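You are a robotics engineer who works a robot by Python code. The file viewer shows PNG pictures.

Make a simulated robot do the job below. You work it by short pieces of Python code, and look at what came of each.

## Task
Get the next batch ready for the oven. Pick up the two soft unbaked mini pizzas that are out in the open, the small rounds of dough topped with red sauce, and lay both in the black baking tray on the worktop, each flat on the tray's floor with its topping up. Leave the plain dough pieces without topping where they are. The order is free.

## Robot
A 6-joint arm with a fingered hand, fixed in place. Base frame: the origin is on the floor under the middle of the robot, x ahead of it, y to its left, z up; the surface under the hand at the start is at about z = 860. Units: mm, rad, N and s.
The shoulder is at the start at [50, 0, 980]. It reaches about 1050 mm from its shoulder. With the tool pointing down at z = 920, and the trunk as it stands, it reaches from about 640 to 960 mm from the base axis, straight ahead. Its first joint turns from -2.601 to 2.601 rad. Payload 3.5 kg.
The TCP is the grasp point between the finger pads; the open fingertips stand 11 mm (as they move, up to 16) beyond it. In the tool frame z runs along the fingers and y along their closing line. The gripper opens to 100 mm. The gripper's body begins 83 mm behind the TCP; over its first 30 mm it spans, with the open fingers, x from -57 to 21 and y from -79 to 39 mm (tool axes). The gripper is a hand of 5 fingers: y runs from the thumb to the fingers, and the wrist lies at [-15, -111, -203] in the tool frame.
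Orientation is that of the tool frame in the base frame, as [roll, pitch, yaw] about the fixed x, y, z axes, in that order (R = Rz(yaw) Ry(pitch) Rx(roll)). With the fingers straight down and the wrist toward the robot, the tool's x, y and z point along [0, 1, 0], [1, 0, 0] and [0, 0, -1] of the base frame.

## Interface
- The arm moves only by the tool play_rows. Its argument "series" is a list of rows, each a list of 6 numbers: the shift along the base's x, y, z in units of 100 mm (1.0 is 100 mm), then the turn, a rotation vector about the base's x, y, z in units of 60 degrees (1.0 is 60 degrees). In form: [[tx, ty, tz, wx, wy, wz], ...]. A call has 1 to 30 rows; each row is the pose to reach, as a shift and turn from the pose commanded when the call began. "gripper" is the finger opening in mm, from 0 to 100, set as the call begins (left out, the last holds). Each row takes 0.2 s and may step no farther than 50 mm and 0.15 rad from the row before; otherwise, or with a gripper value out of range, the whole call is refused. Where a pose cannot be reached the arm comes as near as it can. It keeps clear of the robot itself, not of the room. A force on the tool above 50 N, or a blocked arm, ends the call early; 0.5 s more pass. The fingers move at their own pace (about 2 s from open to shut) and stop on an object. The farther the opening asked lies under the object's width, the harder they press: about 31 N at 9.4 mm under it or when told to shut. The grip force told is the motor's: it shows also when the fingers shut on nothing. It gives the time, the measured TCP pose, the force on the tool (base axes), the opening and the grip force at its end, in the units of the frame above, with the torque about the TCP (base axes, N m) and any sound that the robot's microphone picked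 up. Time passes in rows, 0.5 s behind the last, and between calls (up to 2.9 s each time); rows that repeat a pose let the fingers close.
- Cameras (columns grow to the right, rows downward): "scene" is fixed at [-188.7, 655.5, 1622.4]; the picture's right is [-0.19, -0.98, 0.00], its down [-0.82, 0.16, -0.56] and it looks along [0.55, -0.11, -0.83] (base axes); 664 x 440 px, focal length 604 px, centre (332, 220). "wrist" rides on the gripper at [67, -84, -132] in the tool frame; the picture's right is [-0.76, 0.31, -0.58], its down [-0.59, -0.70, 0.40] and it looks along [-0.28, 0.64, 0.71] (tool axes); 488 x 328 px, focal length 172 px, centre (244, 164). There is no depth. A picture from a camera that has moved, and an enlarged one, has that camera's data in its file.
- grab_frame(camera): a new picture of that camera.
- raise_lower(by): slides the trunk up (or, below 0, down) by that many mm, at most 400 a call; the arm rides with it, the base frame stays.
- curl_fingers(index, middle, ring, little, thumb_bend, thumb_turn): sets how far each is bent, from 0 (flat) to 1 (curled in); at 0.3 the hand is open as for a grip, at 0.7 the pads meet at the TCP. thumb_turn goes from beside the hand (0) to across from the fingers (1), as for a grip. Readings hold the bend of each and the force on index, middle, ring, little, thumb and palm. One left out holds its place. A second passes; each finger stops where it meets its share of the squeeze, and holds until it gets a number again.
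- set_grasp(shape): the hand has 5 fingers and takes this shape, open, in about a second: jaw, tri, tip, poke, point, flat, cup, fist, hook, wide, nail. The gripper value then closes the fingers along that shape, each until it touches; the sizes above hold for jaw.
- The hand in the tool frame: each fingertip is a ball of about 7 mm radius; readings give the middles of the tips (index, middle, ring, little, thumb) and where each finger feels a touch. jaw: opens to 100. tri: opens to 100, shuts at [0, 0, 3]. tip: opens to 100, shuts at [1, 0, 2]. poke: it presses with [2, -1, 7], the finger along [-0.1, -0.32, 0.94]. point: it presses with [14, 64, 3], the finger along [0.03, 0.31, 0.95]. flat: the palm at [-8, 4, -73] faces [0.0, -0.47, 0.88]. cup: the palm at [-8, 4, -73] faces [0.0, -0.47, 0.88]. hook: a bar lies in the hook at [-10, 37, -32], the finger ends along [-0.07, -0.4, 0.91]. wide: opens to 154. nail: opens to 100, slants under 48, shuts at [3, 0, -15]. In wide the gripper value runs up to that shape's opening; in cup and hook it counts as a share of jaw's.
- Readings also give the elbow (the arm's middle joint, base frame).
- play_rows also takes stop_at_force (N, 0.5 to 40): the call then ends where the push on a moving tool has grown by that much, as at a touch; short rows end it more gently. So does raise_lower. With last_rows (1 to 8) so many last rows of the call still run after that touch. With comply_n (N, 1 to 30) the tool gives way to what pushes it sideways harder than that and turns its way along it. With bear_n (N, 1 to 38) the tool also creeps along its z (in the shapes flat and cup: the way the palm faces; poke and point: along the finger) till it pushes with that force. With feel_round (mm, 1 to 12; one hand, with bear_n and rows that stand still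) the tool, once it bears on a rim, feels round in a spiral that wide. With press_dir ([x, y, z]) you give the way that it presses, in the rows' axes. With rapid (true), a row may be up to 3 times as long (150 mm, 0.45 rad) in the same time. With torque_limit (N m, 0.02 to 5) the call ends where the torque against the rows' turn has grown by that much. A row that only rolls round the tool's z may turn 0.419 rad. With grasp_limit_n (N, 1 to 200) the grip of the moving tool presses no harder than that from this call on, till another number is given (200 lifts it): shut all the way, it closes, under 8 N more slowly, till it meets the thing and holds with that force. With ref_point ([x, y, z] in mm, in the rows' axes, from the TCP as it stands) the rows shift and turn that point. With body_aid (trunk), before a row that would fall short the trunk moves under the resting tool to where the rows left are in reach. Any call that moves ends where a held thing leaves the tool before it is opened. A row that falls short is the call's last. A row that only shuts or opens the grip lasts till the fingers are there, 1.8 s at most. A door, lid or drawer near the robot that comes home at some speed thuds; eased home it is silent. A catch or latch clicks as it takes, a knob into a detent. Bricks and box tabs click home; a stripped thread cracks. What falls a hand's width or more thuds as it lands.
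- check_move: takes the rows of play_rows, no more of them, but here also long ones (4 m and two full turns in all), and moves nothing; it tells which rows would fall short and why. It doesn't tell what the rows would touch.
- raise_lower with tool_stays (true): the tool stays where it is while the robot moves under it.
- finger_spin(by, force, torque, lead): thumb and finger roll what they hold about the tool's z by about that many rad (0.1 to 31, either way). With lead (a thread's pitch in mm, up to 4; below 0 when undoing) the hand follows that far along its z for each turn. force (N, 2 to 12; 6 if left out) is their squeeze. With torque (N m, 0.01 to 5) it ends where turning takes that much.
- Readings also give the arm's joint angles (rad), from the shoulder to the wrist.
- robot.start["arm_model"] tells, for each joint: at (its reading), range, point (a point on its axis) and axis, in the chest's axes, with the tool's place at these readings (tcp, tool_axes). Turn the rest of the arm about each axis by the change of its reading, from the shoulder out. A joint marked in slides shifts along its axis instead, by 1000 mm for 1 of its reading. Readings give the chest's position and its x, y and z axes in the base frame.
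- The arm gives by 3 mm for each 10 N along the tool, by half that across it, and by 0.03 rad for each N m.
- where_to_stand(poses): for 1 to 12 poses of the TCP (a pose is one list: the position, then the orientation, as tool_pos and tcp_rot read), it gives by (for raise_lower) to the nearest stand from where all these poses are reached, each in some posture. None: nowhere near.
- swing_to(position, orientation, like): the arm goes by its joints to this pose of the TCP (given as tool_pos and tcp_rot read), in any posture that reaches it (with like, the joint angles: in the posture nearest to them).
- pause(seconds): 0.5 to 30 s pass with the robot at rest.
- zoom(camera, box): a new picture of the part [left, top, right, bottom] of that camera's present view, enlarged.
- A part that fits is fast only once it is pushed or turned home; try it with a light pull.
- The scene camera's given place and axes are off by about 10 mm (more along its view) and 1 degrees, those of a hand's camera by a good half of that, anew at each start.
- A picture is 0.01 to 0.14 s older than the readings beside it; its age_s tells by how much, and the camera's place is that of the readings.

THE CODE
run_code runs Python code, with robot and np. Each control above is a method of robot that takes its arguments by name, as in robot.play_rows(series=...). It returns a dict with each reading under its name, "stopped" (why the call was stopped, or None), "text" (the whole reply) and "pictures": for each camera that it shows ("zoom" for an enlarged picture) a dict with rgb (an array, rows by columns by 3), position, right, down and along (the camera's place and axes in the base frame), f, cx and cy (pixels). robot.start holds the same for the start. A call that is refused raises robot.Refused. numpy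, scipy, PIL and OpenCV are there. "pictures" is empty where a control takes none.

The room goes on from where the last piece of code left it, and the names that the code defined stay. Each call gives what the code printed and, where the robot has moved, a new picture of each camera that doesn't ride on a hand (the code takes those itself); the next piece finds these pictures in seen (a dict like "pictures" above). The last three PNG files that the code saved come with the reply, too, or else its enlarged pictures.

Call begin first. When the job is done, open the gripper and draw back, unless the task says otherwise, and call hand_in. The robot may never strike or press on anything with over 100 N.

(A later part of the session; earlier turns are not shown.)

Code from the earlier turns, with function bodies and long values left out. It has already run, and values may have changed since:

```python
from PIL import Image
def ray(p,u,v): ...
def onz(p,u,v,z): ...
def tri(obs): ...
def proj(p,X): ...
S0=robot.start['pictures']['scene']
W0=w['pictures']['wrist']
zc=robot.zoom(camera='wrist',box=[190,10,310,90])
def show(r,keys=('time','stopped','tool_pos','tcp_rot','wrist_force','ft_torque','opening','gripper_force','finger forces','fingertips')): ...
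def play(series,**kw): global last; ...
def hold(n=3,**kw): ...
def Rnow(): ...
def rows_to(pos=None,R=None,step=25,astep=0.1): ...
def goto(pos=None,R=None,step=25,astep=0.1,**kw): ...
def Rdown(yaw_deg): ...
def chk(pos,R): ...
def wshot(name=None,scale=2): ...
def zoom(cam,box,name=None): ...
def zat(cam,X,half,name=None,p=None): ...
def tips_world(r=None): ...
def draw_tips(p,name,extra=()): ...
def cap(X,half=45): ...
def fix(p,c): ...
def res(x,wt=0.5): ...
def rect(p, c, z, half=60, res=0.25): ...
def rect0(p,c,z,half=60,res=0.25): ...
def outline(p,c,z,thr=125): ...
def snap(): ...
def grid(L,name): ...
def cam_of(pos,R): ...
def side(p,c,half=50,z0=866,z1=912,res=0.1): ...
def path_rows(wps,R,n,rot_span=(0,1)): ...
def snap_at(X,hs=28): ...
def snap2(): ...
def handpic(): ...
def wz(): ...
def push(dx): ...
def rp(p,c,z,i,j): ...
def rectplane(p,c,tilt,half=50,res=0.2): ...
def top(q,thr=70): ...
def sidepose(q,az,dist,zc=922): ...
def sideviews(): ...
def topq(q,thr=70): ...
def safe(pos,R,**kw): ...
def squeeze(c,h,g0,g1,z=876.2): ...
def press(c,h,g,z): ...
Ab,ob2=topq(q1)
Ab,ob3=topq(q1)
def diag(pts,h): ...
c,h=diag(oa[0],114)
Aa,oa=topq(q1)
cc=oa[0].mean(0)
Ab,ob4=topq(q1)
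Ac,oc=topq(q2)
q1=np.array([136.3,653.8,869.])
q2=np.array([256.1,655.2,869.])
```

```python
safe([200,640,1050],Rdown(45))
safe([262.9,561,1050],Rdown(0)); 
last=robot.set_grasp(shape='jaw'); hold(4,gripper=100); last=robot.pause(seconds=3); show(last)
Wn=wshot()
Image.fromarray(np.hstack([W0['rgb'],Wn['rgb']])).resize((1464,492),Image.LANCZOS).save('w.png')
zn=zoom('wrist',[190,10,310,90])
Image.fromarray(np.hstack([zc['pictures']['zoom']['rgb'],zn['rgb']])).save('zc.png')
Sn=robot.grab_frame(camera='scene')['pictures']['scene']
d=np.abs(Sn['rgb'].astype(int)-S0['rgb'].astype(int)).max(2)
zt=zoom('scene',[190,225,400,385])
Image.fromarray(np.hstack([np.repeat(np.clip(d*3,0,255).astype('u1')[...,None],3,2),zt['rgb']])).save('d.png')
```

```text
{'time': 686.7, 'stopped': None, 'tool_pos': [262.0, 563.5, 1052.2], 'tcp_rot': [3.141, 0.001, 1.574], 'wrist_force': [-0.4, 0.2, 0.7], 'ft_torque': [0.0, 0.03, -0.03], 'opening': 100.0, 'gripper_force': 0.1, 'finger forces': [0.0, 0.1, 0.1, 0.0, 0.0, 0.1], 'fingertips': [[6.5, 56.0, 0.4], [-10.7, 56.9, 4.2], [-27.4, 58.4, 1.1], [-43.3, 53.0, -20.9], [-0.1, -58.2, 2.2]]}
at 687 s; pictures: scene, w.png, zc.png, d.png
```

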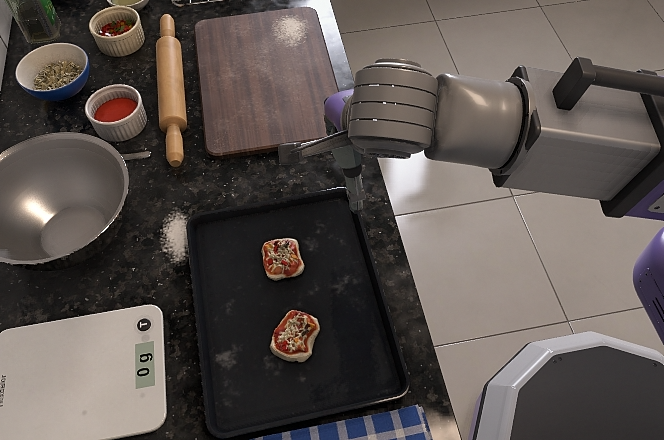

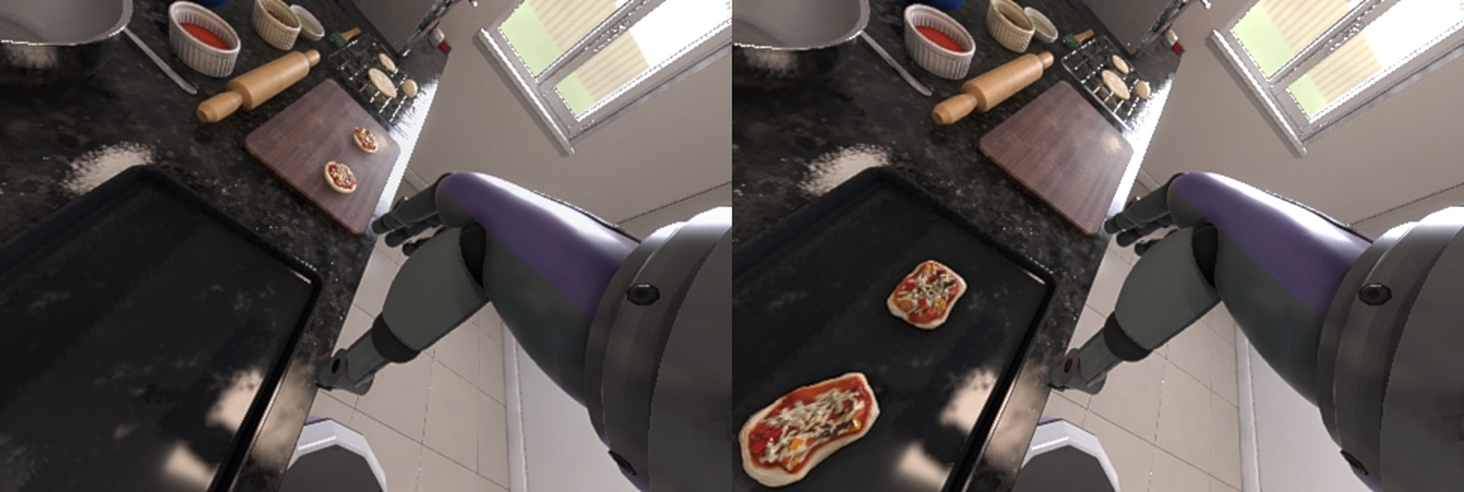

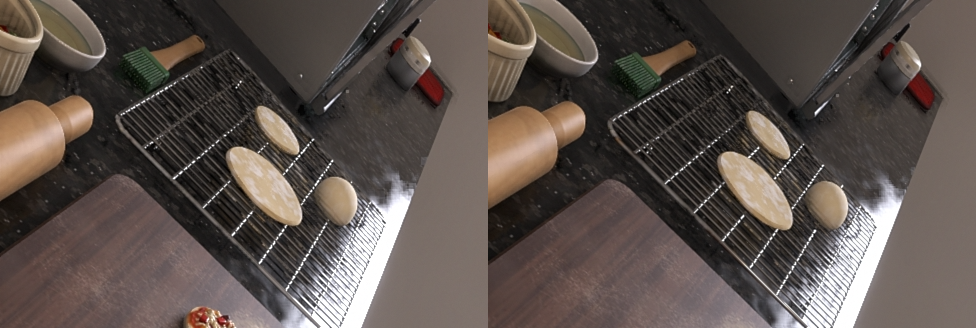

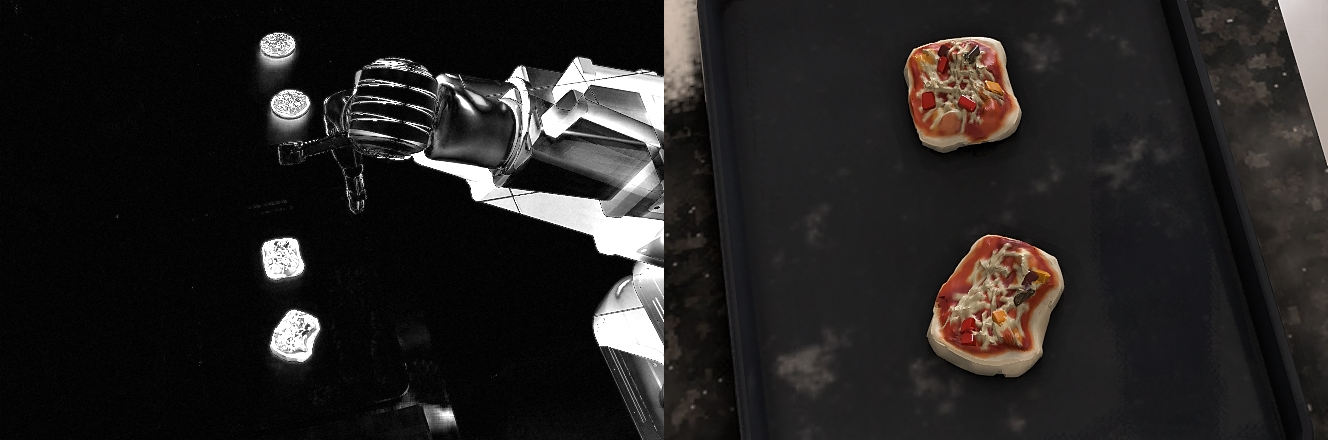

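Request:
hand_in()

```text
Handed in.
```

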